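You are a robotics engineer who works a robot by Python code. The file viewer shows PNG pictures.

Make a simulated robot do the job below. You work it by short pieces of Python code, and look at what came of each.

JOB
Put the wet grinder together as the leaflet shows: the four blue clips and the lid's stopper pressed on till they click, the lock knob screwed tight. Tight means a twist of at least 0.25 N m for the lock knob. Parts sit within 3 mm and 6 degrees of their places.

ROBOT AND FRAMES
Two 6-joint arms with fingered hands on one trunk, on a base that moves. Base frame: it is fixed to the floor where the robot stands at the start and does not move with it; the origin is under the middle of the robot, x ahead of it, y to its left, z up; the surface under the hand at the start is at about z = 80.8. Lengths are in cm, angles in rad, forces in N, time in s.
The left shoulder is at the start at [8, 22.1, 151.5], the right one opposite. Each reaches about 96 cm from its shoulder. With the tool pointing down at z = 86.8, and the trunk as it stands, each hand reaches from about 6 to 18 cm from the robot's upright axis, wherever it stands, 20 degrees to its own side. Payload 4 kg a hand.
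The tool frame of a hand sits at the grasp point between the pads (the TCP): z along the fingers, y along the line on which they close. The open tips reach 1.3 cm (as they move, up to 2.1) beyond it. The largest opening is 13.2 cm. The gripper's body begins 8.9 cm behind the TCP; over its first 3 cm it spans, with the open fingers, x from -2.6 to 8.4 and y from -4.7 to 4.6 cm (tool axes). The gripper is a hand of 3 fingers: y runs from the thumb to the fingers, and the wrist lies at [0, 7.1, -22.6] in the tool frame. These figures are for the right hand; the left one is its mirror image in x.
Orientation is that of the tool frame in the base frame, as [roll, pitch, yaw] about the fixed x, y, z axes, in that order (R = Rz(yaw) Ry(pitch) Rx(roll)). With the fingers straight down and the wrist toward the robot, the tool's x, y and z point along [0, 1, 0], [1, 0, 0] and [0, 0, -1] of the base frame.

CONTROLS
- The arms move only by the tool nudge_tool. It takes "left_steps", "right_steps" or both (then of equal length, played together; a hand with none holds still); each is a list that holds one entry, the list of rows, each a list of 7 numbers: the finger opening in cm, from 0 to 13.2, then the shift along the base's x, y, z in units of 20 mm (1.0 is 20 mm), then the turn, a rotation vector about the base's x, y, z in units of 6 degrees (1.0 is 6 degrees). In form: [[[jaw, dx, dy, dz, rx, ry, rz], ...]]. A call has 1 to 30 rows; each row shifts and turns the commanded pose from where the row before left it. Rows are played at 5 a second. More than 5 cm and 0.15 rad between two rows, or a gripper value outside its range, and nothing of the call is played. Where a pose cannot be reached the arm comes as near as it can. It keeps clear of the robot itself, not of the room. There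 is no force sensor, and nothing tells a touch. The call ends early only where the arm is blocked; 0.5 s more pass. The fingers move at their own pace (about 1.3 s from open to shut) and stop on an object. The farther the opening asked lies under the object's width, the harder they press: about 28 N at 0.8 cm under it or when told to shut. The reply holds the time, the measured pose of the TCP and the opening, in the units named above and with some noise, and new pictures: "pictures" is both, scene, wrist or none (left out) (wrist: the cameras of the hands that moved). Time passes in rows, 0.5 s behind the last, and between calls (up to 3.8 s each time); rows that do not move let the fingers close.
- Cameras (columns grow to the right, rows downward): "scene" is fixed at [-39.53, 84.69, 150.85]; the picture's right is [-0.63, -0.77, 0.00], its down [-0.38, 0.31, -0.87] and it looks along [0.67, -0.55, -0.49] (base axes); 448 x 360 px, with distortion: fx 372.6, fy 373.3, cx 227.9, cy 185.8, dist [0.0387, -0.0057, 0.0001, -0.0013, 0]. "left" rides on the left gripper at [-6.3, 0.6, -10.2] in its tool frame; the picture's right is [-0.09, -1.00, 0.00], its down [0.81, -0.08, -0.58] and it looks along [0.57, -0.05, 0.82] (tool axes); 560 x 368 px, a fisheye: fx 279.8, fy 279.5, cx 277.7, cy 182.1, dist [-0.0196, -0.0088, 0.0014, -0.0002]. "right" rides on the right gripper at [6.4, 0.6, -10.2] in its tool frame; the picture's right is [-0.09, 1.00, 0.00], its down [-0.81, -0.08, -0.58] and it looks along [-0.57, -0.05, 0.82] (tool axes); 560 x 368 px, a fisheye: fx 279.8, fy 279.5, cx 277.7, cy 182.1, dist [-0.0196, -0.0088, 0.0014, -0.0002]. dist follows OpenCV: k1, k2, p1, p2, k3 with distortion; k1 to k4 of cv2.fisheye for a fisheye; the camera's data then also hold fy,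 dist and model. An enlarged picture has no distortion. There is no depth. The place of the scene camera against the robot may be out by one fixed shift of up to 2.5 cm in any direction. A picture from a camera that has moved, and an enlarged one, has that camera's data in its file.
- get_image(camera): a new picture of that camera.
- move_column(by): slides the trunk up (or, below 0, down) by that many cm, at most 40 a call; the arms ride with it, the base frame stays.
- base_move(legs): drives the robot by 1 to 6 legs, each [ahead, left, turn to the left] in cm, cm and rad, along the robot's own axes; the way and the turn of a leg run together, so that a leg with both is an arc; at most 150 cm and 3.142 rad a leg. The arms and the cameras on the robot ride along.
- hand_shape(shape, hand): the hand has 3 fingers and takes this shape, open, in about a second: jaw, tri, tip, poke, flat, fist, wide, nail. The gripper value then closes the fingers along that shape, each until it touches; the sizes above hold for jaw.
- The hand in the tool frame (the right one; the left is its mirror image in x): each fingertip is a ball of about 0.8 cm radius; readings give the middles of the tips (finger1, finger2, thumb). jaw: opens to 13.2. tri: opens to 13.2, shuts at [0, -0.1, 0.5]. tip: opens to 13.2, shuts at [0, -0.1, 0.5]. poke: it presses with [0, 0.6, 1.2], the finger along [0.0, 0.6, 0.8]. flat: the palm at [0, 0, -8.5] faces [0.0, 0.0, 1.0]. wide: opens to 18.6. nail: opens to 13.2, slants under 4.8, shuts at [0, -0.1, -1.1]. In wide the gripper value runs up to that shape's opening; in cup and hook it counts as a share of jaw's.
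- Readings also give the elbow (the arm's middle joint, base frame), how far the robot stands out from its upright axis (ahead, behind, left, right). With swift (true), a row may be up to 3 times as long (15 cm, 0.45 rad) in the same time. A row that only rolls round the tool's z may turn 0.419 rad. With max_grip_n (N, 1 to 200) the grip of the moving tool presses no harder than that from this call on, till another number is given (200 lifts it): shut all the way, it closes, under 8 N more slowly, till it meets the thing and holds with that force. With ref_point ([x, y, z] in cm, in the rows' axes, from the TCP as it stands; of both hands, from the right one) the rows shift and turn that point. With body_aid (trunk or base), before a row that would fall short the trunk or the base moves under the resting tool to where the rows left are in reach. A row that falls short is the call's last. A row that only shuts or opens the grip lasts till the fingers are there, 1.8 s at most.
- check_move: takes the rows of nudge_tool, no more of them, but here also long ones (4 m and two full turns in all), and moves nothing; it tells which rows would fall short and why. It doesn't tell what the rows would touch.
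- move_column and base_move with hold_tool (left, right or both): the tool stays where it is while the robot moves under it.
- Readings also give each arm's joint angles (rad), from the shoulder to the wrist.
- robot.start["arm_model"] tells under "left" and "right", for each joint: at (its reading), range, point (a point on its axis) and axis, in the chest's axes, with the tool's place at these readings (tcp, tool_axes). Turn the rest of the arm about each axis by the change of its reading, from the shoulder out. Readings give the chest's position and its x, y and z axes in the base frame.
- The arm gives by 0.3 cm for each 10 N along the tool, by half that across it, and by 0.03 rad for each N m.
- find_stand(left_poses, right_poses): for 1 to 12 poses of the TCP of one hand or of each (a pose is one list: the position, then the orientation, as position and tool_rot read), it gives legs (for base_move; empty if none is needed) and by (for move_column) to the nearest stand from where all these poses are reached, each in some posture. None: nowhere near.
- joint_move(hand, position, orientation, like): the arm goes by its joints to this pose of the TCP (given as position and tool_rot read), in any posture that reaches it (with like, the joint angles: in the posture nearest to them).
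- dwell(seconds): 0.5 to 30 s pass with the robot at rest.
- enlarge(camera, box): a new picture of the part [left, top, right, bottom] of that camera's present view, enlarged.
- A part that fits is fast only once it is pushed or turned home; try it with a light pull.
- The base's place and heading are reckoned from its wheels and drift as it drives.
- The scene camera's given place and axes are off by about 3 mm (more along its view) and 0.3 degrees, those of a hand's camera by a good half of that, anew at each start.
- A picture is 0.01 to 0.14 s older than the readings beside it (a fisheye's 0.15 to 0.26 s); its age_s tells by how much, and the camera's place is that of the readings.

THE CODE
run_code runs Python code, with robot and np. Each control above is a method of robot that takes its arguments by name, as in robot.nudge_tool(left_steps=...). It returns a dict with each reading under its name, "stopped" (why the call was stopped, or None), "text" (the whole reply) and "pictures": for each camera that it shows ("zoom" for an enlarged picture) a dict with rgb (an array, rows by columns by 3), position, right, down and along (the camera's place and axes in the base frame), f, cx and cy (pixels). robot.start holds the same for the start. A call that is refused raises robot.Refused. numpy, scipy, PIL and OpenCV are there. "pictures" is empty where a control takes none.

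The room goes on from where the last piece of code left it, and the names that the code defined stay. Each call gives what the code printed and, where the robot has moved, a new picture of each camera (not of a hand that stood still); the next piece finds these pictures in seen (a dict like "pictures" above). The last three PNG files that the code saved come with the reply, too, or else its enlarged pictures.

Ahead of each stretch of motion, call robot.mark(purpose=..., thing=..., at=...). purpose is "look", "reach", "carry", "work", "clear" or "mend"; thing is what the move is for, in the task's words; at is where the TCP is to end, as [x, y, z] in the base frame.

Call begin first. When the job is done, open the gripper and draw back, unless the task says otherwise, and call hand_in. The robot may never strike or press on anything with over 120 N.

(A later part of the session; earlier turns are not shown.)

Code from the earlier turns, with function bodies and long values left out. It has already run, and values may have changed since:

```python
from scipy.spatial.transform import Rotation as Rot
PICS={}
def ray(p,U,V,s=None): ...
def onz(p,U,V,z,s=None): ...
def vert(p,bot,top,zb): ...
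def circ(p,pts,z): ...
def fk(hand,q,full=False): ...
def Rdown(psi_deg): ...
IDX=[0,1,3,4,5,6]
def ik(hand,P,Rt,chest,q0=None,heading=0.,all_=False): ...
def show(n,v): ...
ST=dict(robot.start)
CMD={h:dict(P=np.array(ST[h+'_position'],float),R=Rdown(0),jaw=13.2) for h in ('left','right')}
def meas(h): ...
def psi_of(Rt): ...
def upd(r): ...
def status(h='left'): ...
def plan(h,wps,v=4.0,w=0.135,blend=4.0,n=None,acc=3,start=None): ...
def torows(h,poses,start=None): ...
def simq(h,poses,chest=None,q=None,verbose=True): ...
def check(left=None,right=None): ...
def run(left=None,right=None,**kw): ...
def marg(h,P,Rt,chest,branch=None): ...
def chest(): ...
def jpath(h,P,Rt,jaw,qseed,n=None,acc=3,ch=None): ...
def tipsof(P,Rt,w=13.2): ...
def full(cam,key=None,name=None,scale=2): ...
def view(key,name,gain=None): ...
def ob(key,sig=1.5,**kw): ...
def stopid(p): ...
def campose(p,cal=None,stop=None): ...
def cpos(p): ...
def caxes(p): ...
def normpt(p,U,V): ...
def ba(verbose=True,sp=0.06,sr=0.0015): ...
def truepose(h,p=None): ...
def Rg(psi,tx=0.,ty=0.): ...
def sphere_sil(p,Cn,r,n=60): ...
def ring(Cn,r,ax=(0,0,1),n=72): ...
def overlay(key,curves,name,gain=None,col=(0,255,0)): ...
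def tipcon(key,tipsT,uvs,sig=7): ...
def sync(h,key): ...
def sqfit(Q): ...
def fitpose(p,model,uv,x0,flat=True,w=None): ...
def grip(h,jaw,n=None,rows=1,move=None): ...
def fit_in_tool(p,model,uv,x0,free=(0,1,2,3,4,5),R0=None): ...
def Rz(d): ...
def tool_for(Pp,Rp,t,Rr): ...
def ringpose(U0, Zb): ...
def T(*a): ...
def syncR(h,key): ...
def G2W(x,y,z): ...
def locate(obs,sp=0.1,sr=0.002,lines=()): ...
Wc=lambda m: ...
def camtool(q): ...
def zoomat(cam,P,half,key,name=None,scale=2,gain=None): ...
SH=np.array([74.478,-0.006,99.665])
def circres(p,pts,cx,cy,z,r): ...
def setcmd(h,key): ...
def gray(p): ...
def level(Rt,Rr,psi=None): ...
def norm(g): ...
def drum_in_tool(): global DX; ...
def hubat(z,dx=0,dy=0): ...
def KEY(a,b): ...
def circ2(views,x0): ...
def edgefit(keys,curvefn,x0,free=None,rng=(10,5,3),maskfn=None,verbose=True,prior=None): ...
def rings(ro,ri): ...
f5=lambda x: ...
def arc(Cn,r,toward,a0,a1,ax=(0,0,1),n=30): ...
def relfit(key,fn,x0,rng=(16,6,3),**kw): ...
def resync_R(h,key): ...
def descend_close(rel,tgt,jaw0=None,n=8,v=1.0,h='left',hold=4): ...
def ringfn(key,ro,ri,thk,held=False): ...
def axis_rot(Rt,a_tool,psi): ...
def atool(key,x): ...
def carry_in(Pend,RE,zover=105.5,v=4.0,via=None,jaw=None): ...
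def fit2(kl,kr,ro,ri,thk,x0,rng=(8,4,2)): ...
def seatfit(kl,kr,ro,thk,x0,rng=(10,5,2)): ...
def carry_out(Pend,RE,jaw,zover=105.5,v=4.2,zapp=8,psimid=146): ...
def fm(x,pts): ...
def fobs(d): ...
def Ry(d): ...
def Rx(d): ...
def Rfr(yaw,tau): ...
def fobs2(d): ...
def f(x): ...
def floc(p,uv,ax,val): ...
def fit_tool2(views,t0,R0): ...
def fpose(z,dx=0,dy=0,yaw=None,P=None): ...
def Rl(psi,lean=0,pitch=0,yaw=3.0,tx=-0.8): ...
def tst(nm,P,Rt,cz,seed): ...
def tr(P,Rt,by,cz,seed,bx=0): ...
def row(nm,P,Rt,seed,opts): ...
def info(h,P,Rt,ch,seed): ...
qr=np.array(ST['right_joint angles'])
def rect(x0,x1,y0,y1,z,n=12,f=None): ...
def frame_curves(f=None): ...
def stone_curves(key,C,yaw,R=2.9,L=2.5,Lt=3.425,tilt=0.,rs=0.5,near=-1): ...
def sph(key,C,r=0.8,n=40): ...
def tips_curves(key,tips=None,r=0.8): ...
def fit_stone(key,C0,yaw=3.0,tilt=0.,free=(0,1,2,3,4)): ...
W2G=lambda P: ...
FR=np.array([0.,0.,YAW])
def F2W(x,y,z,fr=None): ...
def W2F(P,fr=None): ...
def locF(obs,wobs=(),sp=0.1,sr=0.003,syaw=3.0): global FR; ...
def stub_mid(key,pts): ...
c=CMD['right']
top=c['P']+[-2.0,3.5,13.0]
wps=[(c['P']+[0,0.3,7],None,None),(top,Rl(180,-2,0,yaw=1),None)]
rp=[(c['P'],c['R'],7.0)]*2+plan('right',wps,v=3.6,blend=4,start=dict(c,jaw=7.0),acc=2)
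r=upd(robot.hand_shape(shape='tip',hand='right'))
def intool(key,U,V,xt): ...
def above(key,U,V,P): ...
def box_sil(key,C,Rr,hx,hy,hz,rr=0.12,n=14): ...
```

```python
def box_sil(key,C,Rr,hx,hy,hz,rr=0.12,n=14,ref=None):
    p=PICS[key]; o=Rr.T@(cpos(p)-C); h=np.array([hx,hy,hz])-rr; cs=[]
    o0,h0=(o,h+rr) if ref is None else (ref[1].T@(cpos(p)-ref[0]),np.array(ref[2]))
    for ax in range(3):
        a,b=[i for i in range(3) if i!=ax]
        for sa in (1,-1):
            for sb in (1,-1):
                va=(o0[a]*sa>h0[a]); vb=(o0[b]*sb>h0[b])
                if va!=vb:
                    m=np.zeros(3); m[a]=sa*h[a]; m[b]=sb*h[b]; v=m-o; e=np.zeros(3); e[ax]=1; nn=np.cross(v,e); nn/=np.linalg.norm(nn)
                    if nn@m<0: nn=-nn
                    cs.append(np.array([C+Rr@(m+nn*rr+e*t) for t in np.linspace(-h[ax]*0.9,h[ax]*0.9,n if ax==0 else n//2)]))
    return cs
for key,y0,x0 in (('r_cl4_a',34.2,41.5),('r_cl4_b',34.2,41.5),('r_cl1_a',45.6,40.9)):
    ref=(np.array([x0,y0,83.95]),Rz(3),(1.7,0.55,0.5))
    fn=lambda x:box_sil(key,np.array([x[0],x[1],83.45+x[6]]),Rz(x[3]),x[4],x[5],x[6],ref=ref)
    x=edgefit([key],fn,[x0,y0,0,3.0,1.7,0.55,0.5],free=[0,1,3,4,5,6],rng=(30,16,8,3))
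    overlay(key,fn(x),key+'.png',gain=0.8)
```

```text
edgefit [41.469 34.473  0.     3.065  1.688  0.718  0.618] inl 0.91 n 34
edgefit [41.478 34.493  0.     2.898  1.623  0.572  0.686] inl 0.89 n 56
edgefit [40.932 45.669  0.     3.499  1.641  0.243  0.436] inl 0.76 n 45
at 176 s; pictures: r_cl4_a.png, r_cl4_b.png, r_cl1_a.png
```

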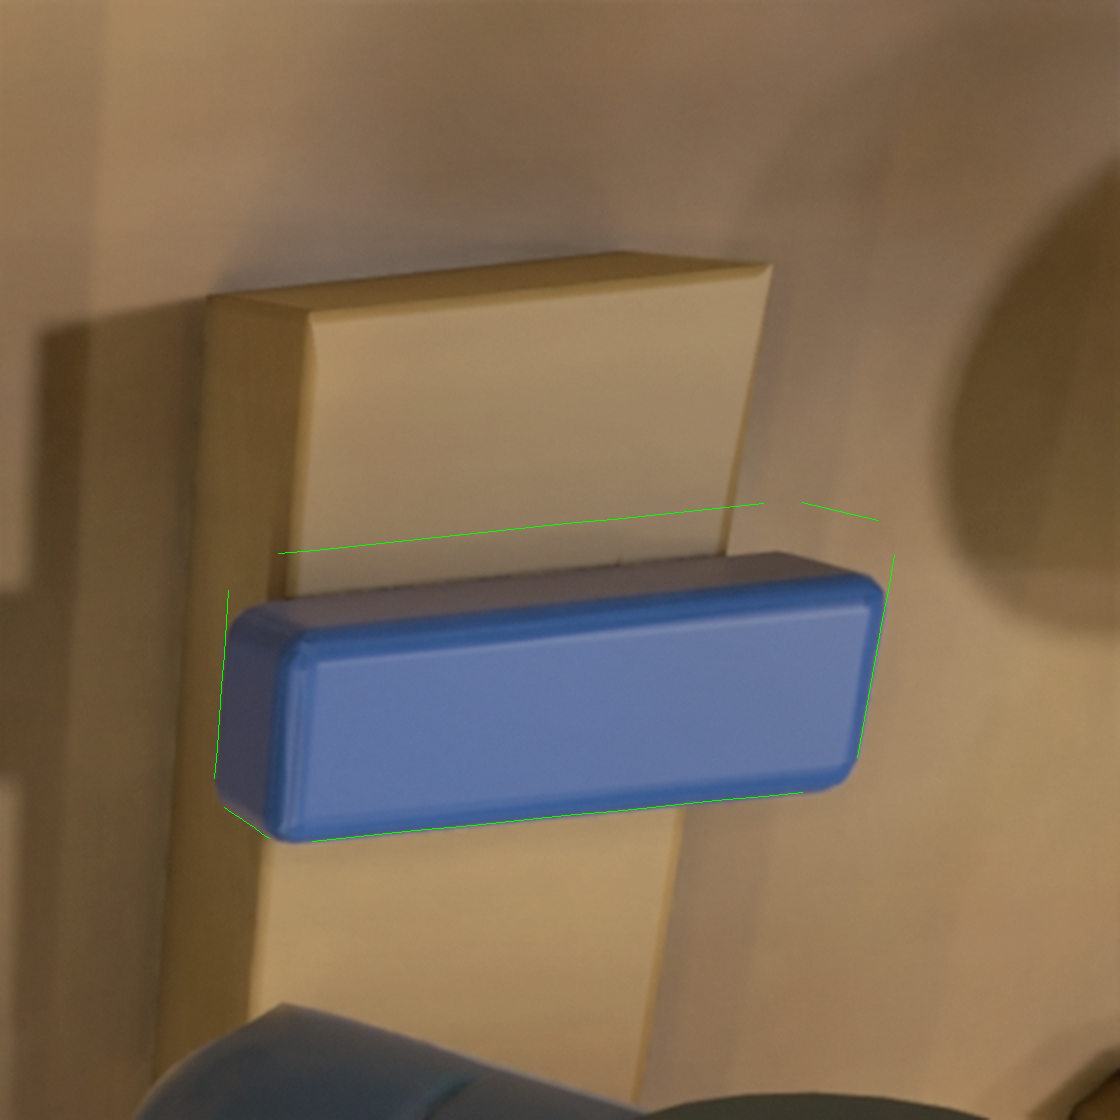

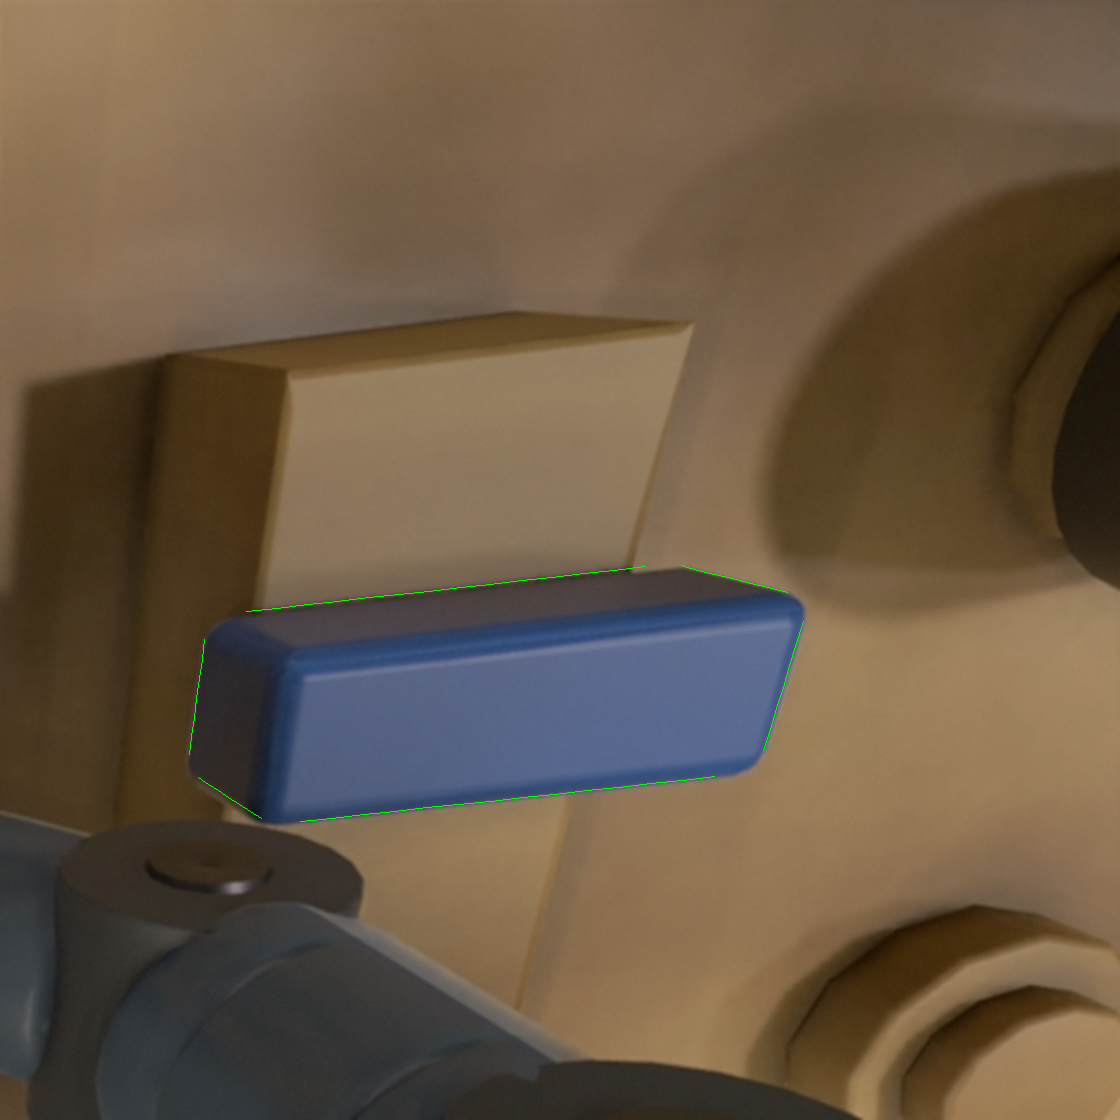

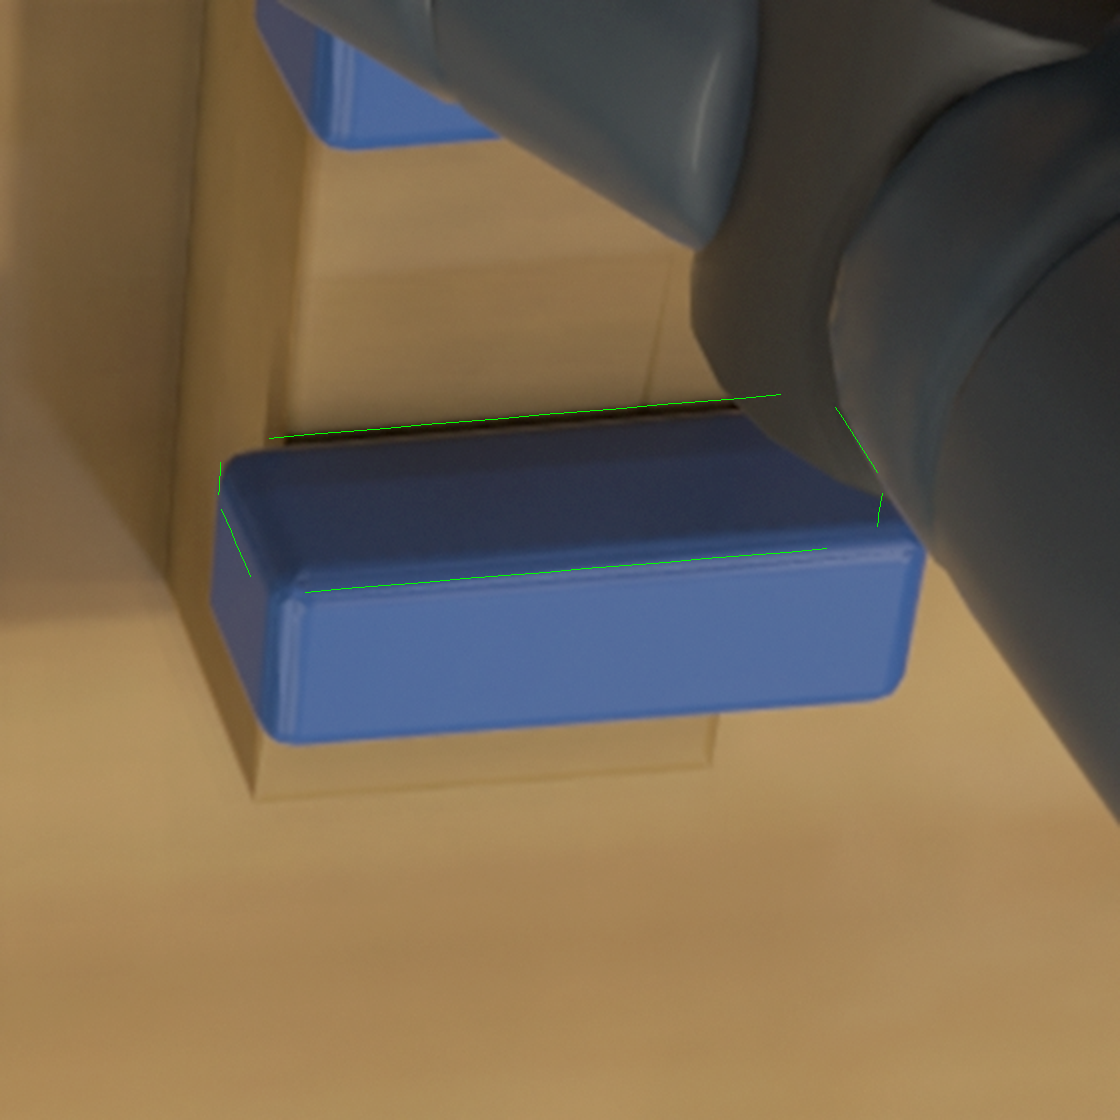

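```python
for key,y0,x0 in (('r_cl4_a',34.55,41.5),('r_cl1_a',45.95,40.9)):
    ref=(np.array([x0,y0,84.1]),Rz(3),(1.62,0.57,0.68))
    fn=lambda x:box_sil(key,np.array([x[0],x[1],83.45+x[6]]),Rz(x[3]),x[4],x[5],x[6],ref=ref)
    x=edgefit([key],fn,[x0,y0,0,3.0,1.62,0.57,0.68],free=[0,1,3,4,5,6],rng=(12,6,3))
    overlay(key,fn(x),key+'.png',gain=0.8)
def finger_chain(xt,yt,sgn):
    """tip, distal joint, middle joint, base in tool frame; yt=|tip y|"""
    yd=4.85+(yt-3.5)*0.62; ym=5.45+(yt-3.5)*0.38
    if sgn<0: yd=4.35+(yt-3.42)*0.75; ym=5.65+(yt-3.42)*0.33
    return np.array([[xt,sgn*yt,0.5 if sgn>0 else 0.37],[xt,sgn*yd,-1.15],[xt,sgn*ym,-4.4],[xt,sgn*3.3,-9.0]])
def hand_pts(y1,y2,yt):
    out=[]
    for nm,chn,rs in (('f1',finger_chain(1.2,y1,1),(0.8,0.95,1.05,1.1)),('f2',finger_chain(-1.2,y2,1),(0.8,0.95,1.05,1.1)),('th',finger_chain(0,yt,-1),(0.9,1.0,1.15,1.2))):
        for i in range(3):
            for t in np.linspace(0,1,6): out.append((nm,i+t,chn[i]*(1-t)+chn[i+1]*t,rs[i]*(1-t)+rs[i+1]*t))
    return out
def clip_tool(side,lean,skew,zc=0.0,yaw=0.):
    """side=+1: finger1 pinches (free finger at +y), -1: finger2. returns tool R and offset of TCP from the pinch middle"""
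    Rt=Rl(180-side*skew,lean,0,yaw=yaw,tx=0)
    a=np.array([side*1.2,2.2,0.52]); b=np.array([0,-2.3,0.38])
    # level the pinch line
    v=Rt@(a-b); Rt=Rot.from_rotvec(np.cross(v/np.linalg.norm(v),np.r_[v[:2],0]/np.linalg.norm(v[:2]))).as_matrix()@Rt
    return Rt,(a+b)/2
for nm,yc,side,leans in (('+out',9.1,-1,(-10,-15,-20,-25)),('-out',-9.1,1,(10,15,20,25))):
    for skew in (10,14):
        for lean in leans:
            Rt,m=clip_tool(side,lean,skew); Pm=np.array([0,yc,96.45]); P=Pm-Rt@m; s=''
            for op in (0,0.6):
                w={}
                for f,t,p,r in hand_pts(2.2+op,2.2+op,2.3+op):
                    W=P+Rt@p; rr=np.hypot(W[0],W[1]); d=10.9-rr-r if W[2]<102 else np.hypot(10.9-rr,W[2]-102)-r
                    w[f]=min(w.get(f,9),d)
                s+=' | op %.1f '%op+' '.join('%s %.2f'%kv for kv in w.items())
            fr=P+Rt@np.array([-side*1.2,2.2,0.52]); dst=np.hypot(fr[0],fr[2]-92.58)-2.88-0.8
            print(nm,'skew',skew,'lean',lean,s,'| free',fr.round(2),'to stone %.2f'%dst)
```

```text
edgefit [41.522 34.57   0.     2.958  1.629  0.572  0.726] inl 0.89 n 56
edgefit [40.923 45.957  0.     3.038  1.641  0.531  0.711] inl 0.78 n 55
+out skew 10 lean -10  | op 0.0 f1 2.58 f2 0.33 th -0.33 | op 0.6 f1 2.44 f2 0.22 th -0.47 | free [-1.91  6.98 96.03] to stone 0.26
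+out skew 10 lean -15  | op 0.0 f1 2.65 f2 0.44 th 0.04 | op 0.6 f1 2.51 f2 0.33 th -0.10 | free [-1.91  7.03 95.83] to stone 0.09
+out skew 10 lean -20  | op 0.0 f1 2.70 f2 0.51 th 0.40 | op 0.6 f1 2.56 f2 0.44 th 0.26 | free [-1.9   7.09 95.64] to stone -0.07
+out skew 10 lean -25  | op 0.0 f1 2.69 f2 0.51 th 0.75 | op 0.6 f1 2.59 f2 0.44 th 0.53 | free [-1.89  7.17 95.46] to stone -0.24
+out skew 14 lean -10  | op 0.0 f1 2.89 f2 0.60 th -0.66 | op 0.6 f1 2.78 f2 0.51 th -0.80 | free [-1.76  6.86 96.03] to stone 0.19
+out skew 14 lean -15  | op 0.0 f1 2.96 f2 0.66 th -0.29 | op 0.6 f1 2.84 f2 0.62 th -0.43 | free [-1.76  6.91 95.83] to stone 0.02
+out skew 14 lean -20  | op 0.0 f1 2.91 f2 0.66 th 0.07 | op 0.6 f1 2.88 f2 0.63 th -0.07 | free [-1.77  6.97 95.64] to stone -0.15
+out skew 14 lean -25  | op 0.0 f1 2.84 f2 0.65 th 0.42 | op 0.6 f1 2.80 f2 0.62 th 0.28 | free [-1.77  7.05 95.45] to stone -0.31
-out skew 10 lean 10  | op 0.0 f1 0.33 f2 2.58 th -0.33 | op 0.6 f1 0.22 f2 2.44 th -0.47 | free [-1.91 -6.98 96.03] to stone 0.26
-out skew 10 lean 15  | op 0.0 f1 0.44 f2 2.65 th 0.04 | op 0.6 f1 0.33 f2 2.51 th -0.10 | free [-1.91 -7.03 95.83] to stone 0.09
-out skew 10 lean 20  | op 0.0 f1 0.51 f2 2.70 th 0.40 | op 0.6 f1 0.44 f2 2.56 th 0.26 | free [-1.9  -7.09 95.64] to stone -0.07
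-out skew 10 lean 25  | op 0.0 f1 0.51 f2 2.69 th 0.75 | op 0.6 f1 0.44 f2 2.59 th 0.53 | free [-1.89 -7.17 95.46] to stone -0.24
-out skew 14 lean 10  | op 0.0 f1 0.60 f2 2.89 th -0.66 | op 0.6 f1 0.51 f2 2.78 th -0.80 | free [-1.76 -6.86 96.03] to stone 0.19
-out skew 14 lean 15  | op 0.0 f1 0.66 f2 2.96 th -0.29 | op 0.6 f1 0.62 f2 2.84 th -0.43 | free [-1.76 -6.91 95.83] to stone 0.02
-out skew 14 lean 20  | op 0.0 f1 0.66 f2 2.91 th 0.07 | op 0.6 f1 0.63 f2 2.88 th -0.07 | free [-1.77 -6.97 95.64] to stone -0.15
-out skew 14 lean 25  | op 0.0 f1 0.65 f2 2.84 th 0.42 | op 0.6 f1 0.62 f2 2.80 th 0.28 | free [-1.77 -7.05 95.45] to stone -0.31
at 176 s; pictures: r_cl4_a.png, r_cl1_a.png
```

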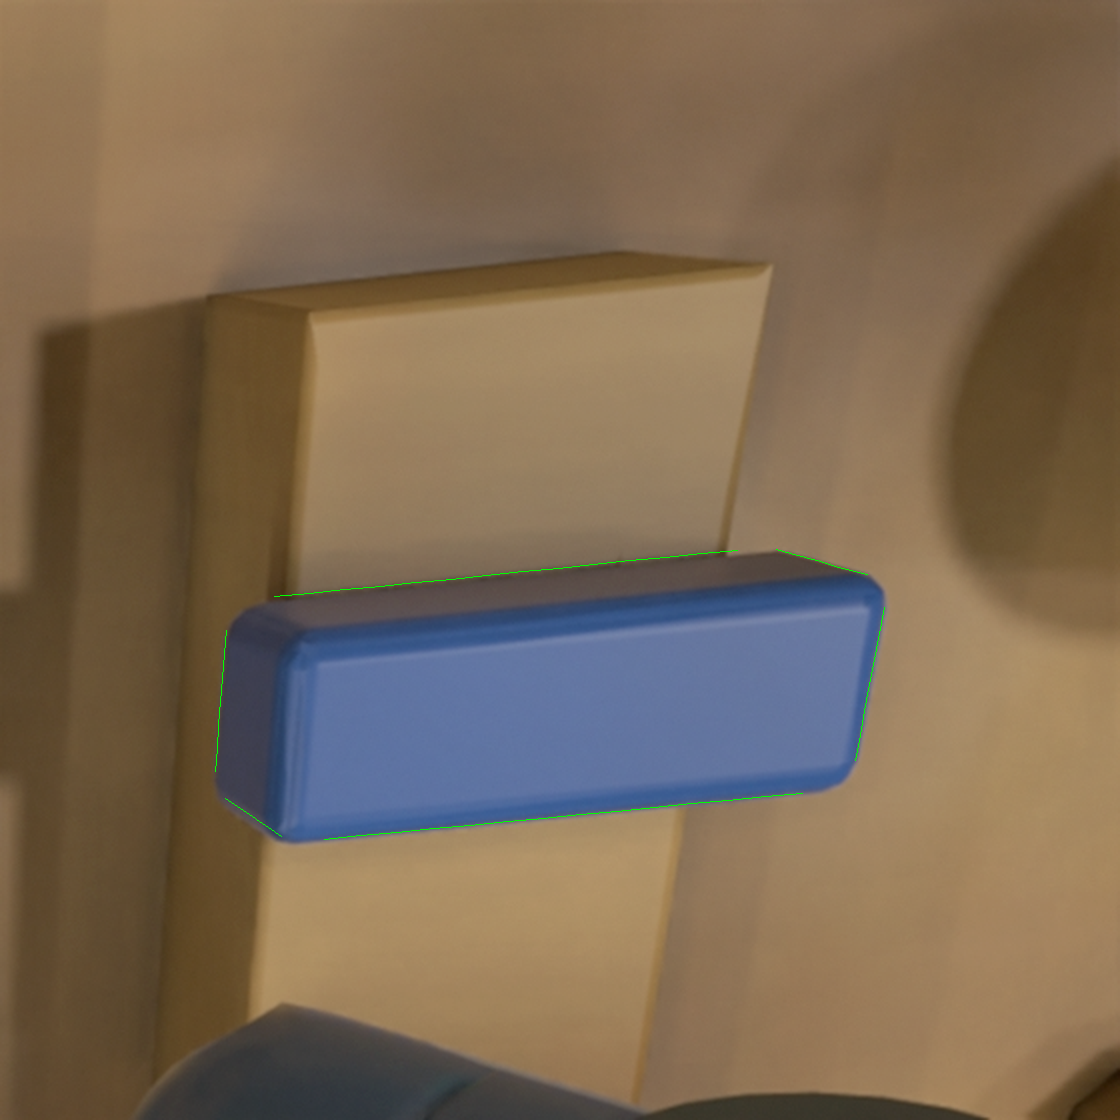

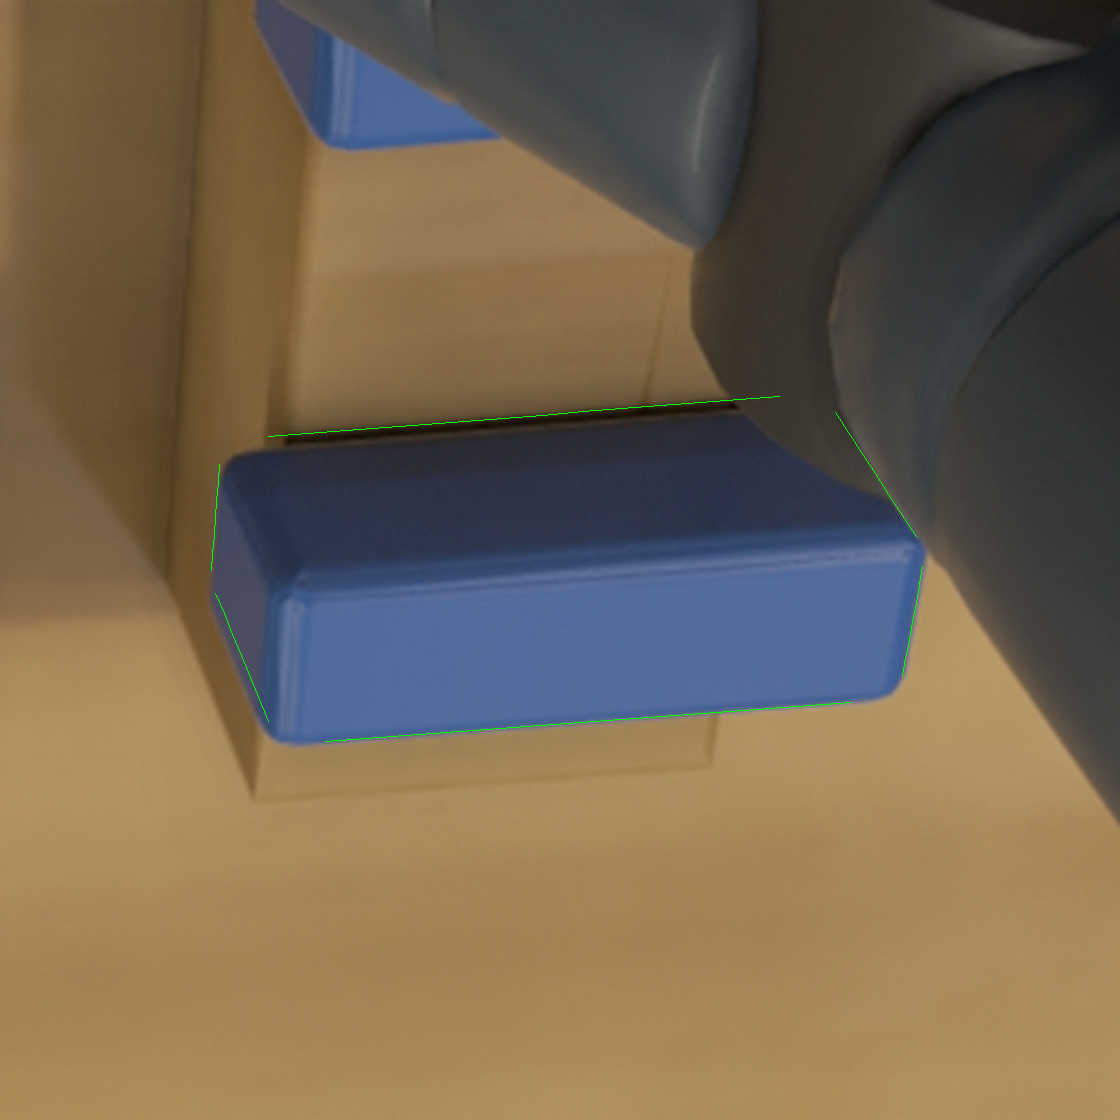

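```python
CL={4:np.array([41.5,34.53,84.15]),3:np.array([41.31,38.34,84.15]),2:np.array([41.11,42.14,84.15]),1:np.array([40.92,45.95,84.15])}
RC,mC=clip_tool(1,-12,13,yaw=3.0); print(psi_of(RC),mC)
Gc=CL[3]+[0,0,0.2]-RC@mC; Hc=Gc+[0,-0.3,3.2]; print(Gc)
c=CMD['right']
wps=[([60,17,104.5],None,7.0),(Hc+[2.5,-2.5,5],RC,4.3),(Hc,None,None)]
rp=plan('right',wps,v=4.4,blend=5); simq('right',rp); A=np.array([x[0] for x in rp]); print(A.round(1))
qq=simq('right',rp+[(Gc,RC,0)],verbose=False)
for yc in (-2.7,2.7):
    Rq=Rz(FR[2]-3)@RC; print(info('right',F2W(0,yc,96.4)-Rq@mC,Rq,chest(),qr)[0][IDX])
robot.mark(purpose='reach',thing='first blue clip',at=Gc.tolist())
r=run(right=rp); print(ST['right_fingertips'])
p=full('right','r_c3f','r.png'); p['tool']=camtool(p)
zoomat('right',CL[3]+[0,0,0.8],4.5,'r_c3','z.png',gain=0.8)
```

```text
170.24156324859416 [ 0.6  -0.05  0.45]
[41.391 38.835 84.91 ]
right rows 15 max ik err 0.00 at 12 
 min [-1.121  0.851  1.122 -0.54  -1.789 -2.892] 
 max [-0.341  1.044  1.423 -0.179 -1.609 -1.896] 
 end [-1.121  0.851  1.122 -0.54  -1.609 -1.896]
[[ 71.8  -1.  106.5]
 [ 70.2   1.4 106.3]
 [ 67.8   5.  105.8]
 [ 65.4   8.7 105.4]
 [ 63.1  12.3 105. ]
 [ 60.7  15.8 104.4]
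 [ 58.2  19.1 103.2]
 [ 55.6  22.2 101.4]
 [ 53.1  25.2  99.6]
 [ 50.5  28.2  97.8]
 [ 48.   31.2  96. ]
 [ 45.4  34.2  94.2]
 [ 43.2  36.7  91.6]
 [ 42.   37.9  89.3]
 [ 41.4  38.5  88.1]]
[-0.272  0.942  1.217 -0.139 -1.535 -2.621]
[-0.352  0.989  1.12  -0.186 -1.497 -2.546]
right P [41.51 38.57 88.13] err [0.119 0.035 0.02 ] psi 170.0 roterr(deg) [-0.13  0.08 -0.2 ] w 4.22 q [-1.124  0.843  1.15  -0.546 -1.627 -1.901] t 179.8 stopped None
[[1.11, 2.96, 0.45], [-1.2, 2.96, 0.56], [-0.09, -2.92, 0.45]]
at 180 s; pictures: scene, right, r.png, z.png
```

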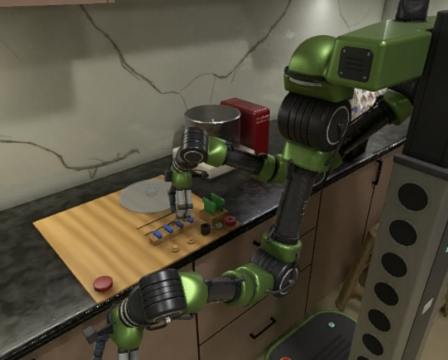

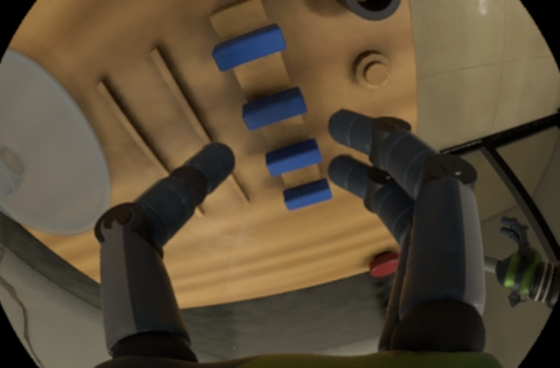

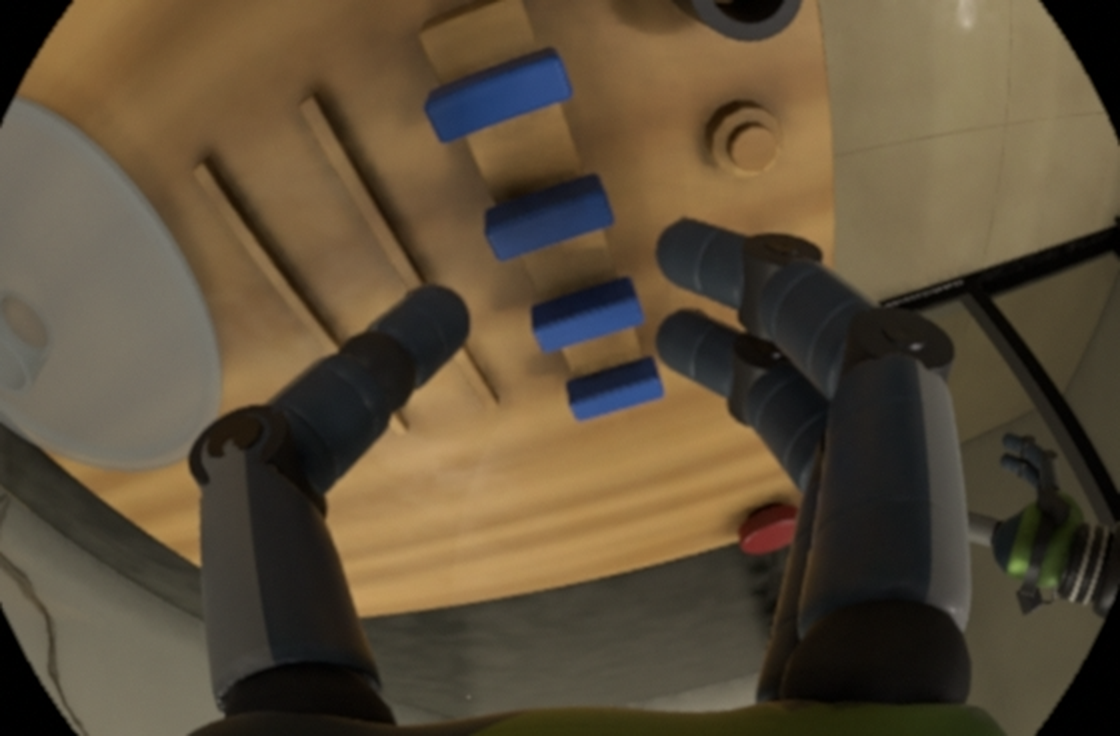

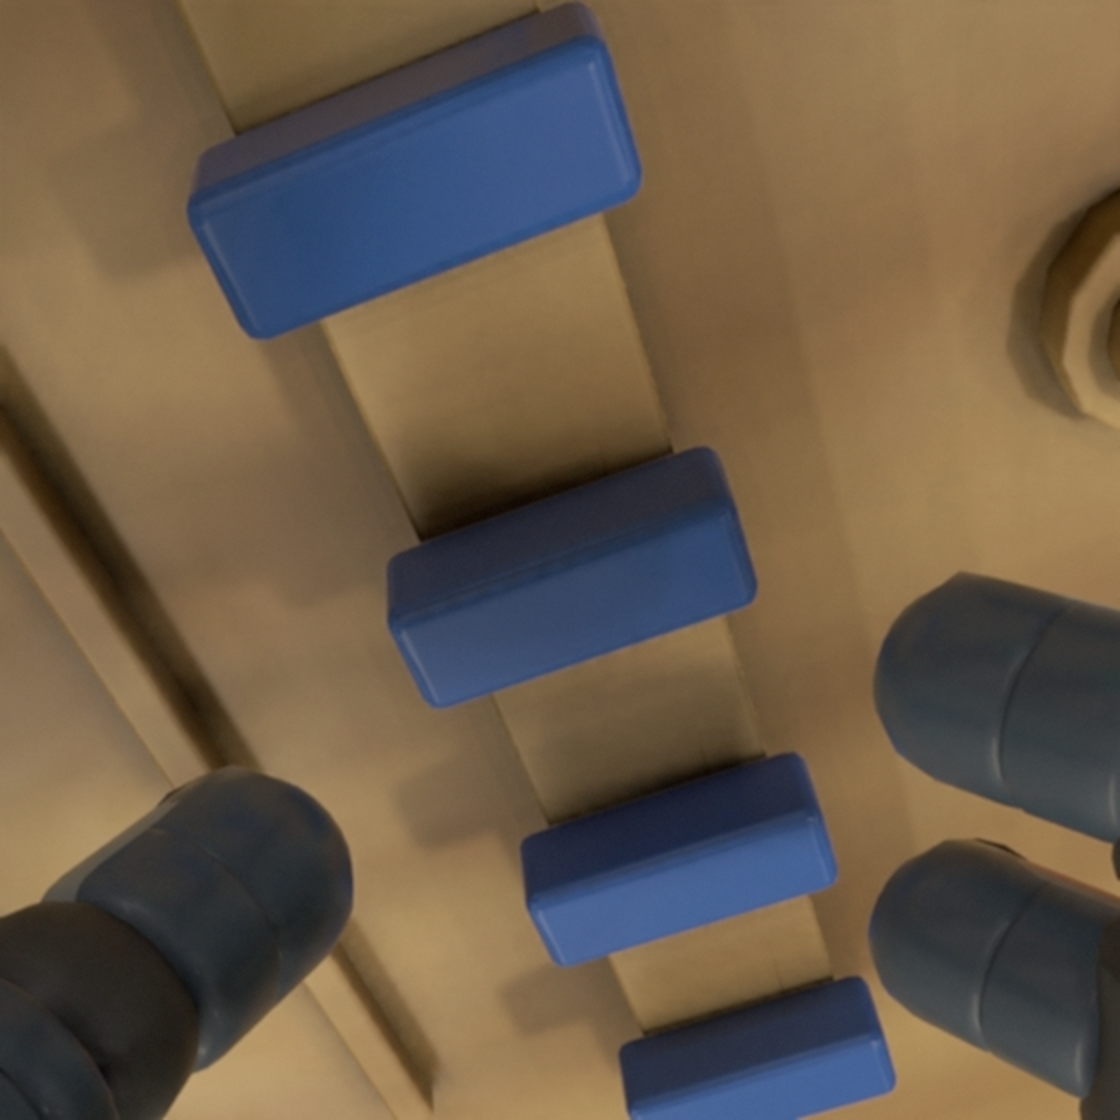

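```python
HX,HY,HZ=1.63,0.56,0.68
def fit_clip(key,C0,yaw=3.0,free=(0,1,3),tx=0.,ty=0.,rng=(14,6,3),mask=None,extra=None):
    ref=(np.array(C0,float),Rz(yaw)@Rx(tx)@Ry(ty),(HX,HY,HZ))
    fn=lambda x:box_sil(key,x[:3],Rz(x[3])@Rx(x[4])@Ry(x[5]),x[6],x[7],x[8],ref=ref)+([] if extra is None else extra(x))
    x,rel,it=relfit(key,fn,np.r_[C0,yaw,tx,ty,HX,HY,HZ],free=list(free),rng=rng,maskfn=mask); return x,rel,it,fn
cs=[]
for i in (4,3,2):
    x,rel,it,fn=fit_clip('r_c3',CL[i],free=(0,1,3,6,7,8)); cs+=fn(x)
    if i==3: x3,rel3=x,rel
overlay('r_c3',cs+tips_curves('r_c3'),'z.png',gain=0.8)
print(PICS['r_c3']['tool'][0],PICS['r_c3']['read'][0],CMD['right']['P'])
```

```text
edgefit [41.408 34.563 84.15   3.081  0.     0.     1.655  0.551  0.761] inl 0.93 n 55
rel [ 0.006 -4.087 -4.076] in tool [ 4.712 -1.023  3.174]
edgefit [41.225 38.354 84.15   3.117  0.     0.     1.665  0.554  0.658] inl 0.96 n 56
rel [-0.177 -0.297 -4.076] in tool [ 1.088 -0.197  3.939]
edgefit [41.029 42.137 84.15   3.717  0.     0.     1.668  0.553  0.636] inl 0.93 n 56
rel [-0.373  3.486 -4.076] in tool [-2.526  0.64   4.703]
[41.402 38.651 88.226] [41.51 38.57 88.13] [41.391 38.535 88.11 ]
at 180 s; pictures: z.png
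```

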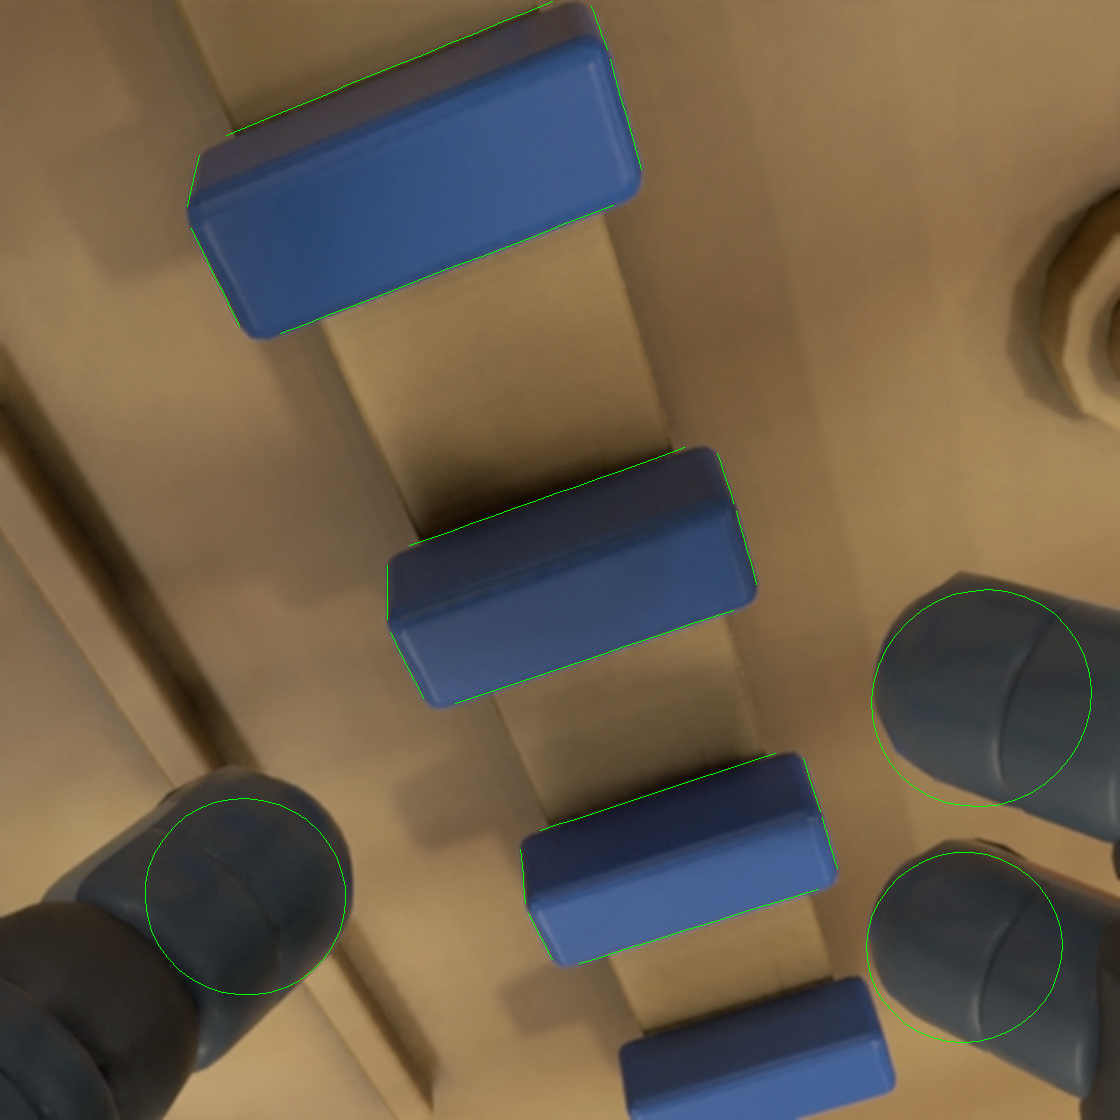

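```python
HX,HY,HZ=1.645,0.55,0.66
x,rel,it,fn=fit_clip('r_c3',CL[3]+[0,0,0.08],free=(0,1,3))
def pinch_clip(rel,m,dz=0.15,jaw=2.0,n=8,thing='blue clip'):
    c=CMD['right']; G=c['P']+rel+[0,0,dz]-c['R']@m; d=G-c['P']
    rp=plan('right',[(c['P']+[d[0],d[1],d[2]*0.45],None,None),(G,None,None)],v=1.0,blend=0.5,acc=2)
    rp+=[(G,c['R'],c['jaw'])]+[(G,c['R'],jaw)]*3
    robot.mark(purpose='reach',thing=thing,at=G.tolist())
    run(right=rp,max_grip_n=n); print(ST['right_fingertips'])
pinch_clip(rel,mC,thing='first blue clip')
p=full('right','r_c3gf','r.png'); p['tool']=camtool(p)
zoomat('right',CL[3],3.5,'r_c3g','z.png',gain=0.8)
```

```text
edgefit [41.22  38.306 84.23   3.013  0.     0.     1.645  0.55   0.66 ] inl 0.96 n 56
rel [-0.182 -0.344 -3.996] in tool [ 1.12  -0.194  3.851]
right P [41.33 38.7  84.76] err [ 0.04   0.015 -0.064] psi 170.1 roterr(deg) [-0.27 -0.01 -0.16] w 2.72 q [-1.126  0.815  1.103 -0.546 -1.56  -1.861] t 182.9 stopped None
[[1.21, 2.29, 0.47], [-1.21, 1.45, 0.5], [0.07, -2.19, 0.42]]
at 183 s; pictures: scene, right, r.png, z.png
```

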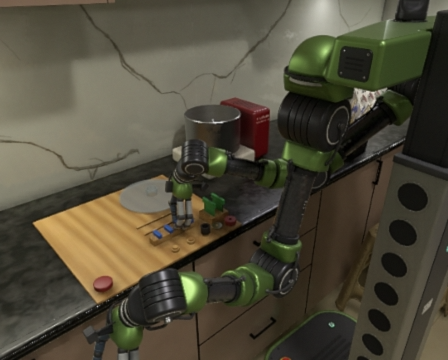

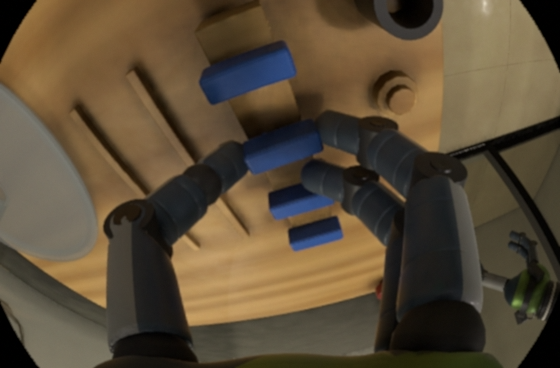

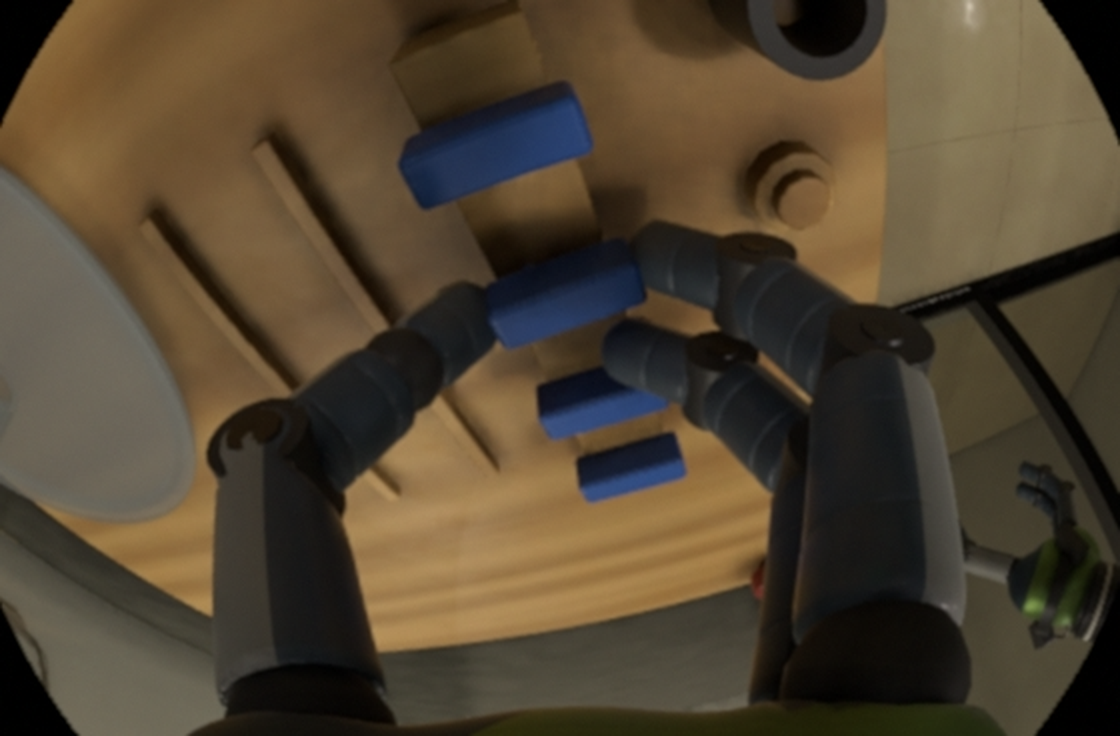

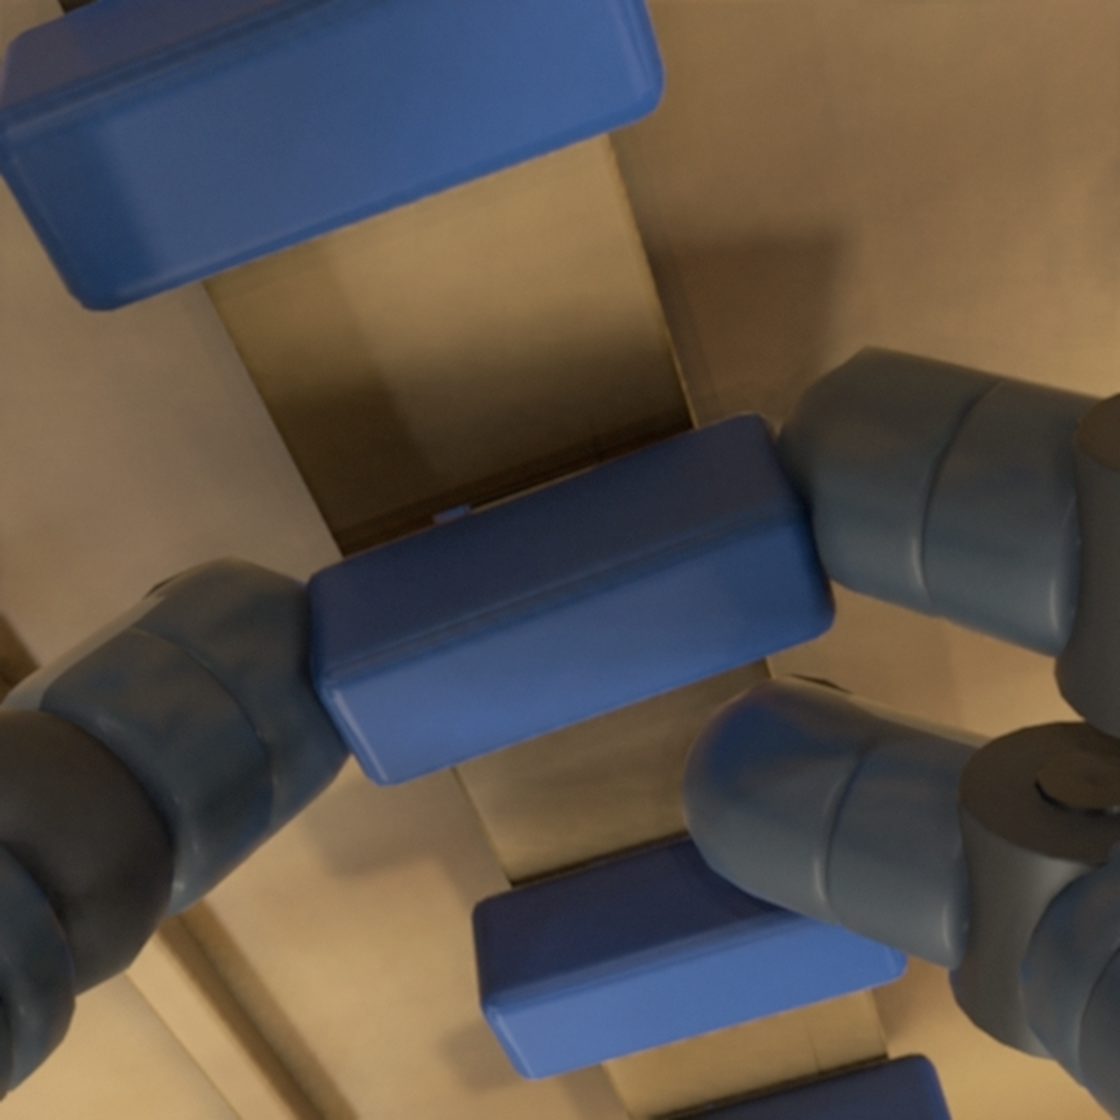

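```python
def fit_pts_box(key,pts,C0,R0):
    pass
P0,R0=truepose('right',PICS['r_c3g']); print(P0)
for i in (4,2): x,rel,it,fn=fit_clip('r_c3g',CL[i],free=(0,1,2,3))
x,rel,it,fn=fit_clip('r_c3g',P0+R0@mC-[0,0,0.15],free=(0,1,2,3,4,5),rng=(20,10,5,3))
overlay('r_c3g',fn(x)+tips_curves('r_c3g'),'z.png',gain=0.7)
Rc_=Rz(x[3])@Rx(x[4])@Ry(x[5])
for t in PICS['r_c3g']['tips']: print((Rc_.T@(P0+R0@t-x[:3])).round(2))
```

```text
[41.521 38.711 84.814]
edgefit [41.548 34.468 84.354  2.932  0.     0.     1.645  0.55   0.66 ] inl 0.96 n 27
rel [ 0.028 -4.243 -0.46 ] in tool [ 4.174 -0.789 -0.409]
edgefit [41.165 41.853 84.387  3.15   0.     0.     1.645  0.55   0.66 ] inl 0.87 n 39
rel [-0.356  3.142 -0.427] in tool [-2.883  0.851  1.069]
edgefit [41.22  38.202 84.423  4.606  3.527 -0.801  1.645  0.55   0.66 ] inl 0.77 n 56
rel [-0.3   -0.509 -0.39 ] in tool [0.62  0.176 0.293]
[-2.2  -0.   -0.08]
[-0.76  2.1   0.13]
[ 2.42 -0.06 -0.24]
at 183 s; pictures: z.png
```

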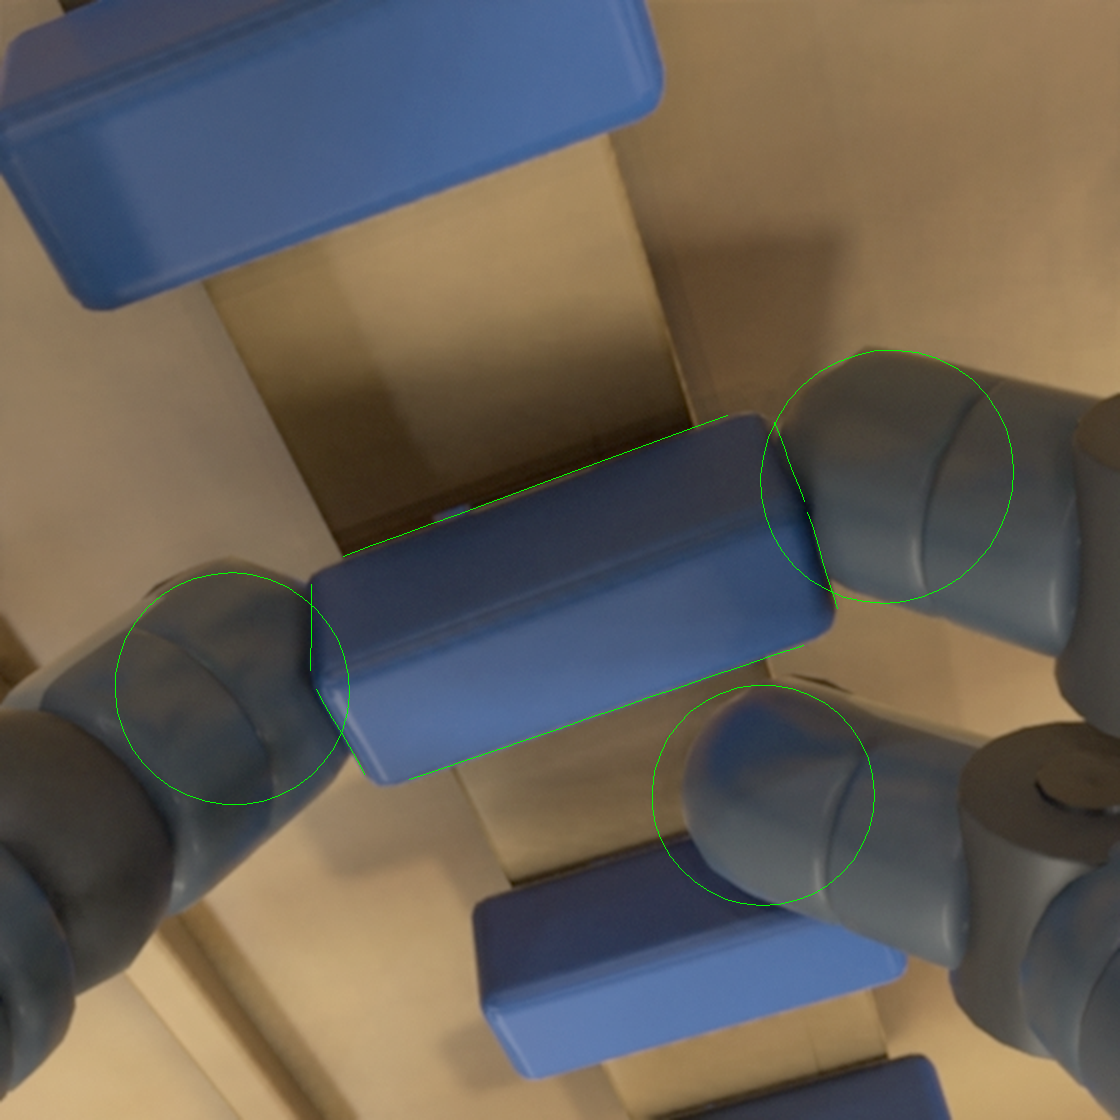

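```python
tC=it.copy(); c=CMD['right']
def carry_clip(yc,tC,dyaw,zc=99.4,thing='blue clip',go=True,midR=None):
    c=CMD['right']; RP=Rz(dyaw)@c['R']; Pov=F2W(0,yc,zc)-RP@tC
    ent=np.array([Pov[0]-3.5,np.clip(Pov[1],-4,5)+1.5,106.6])
    wps=[(c['P']+[0,0,5.5],None,None),([60,17,105.5],RP if midR is None else midR,None),(ent,RP,None),(Pov+[0,0,3.2],None,None),(Pov,None,None)]
    rp=plan('right',wps,v=4.0,blend=3.0); simq('right',rp); A=np.array([x[0] for x in rp]); rad=np.hypot(A[:,0]-SH[0],A[:,1]-SH[1]); print('z near rim',A[(rad<15)&(rad>7)].round(1).tolist(),A[:3].round(1).tolist())
    if go:
        robot.mark(purpose='carry',thing=thing,at=(Pov-[0,0,zc-96.2]).tolist()); run(right=rp); print(ST['right_fingertips'])
    return rp
rp=carry_clip(2.7,tC,FR[2]-4.0,thing='first blue clip')
p=full('right','r_k1f','r.png'); p['tool']=camtool(p)
zoomat('right',F2W(0,2.0,97.3),4.5,'r_k1','z.png',gain=0.7)
```

```text
right rows 18 max ik err 0.00 at 17 
 min [-1.119  0.832  1.096 -0.539 -1.855 -2.548] 
 max [-0.349  1.085  1.453 -0.193 -1.531 -1.874] 
 end [-0.349  1.039  1.102 -0.193 -1.531 -2.54 ]
z near rim [[66.3, 10.1, 106.1], [69.0, 7.3, 106.4]] [[41.3, 38.7, 86.1], [41.4, 38.6, 88.7], [42.7, 37.1, 91.4]]
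right P [74.9   3.18 99.84] err [ 0.114 -0.109  0.048] psi 167.1 roterr(deg) [0.09 0.26 0.14] w 2.68 q [-0.349  1.028  1.141 -0.19  -1.555 -2.545] t 187.1 stopped None
[[1.21, 2.29, 0.47], [-1.17, 1.73, 0.38], [0.02, -2.25, 0.38]]
at 187 s; pictures: scene, right, r.png, z.png
```

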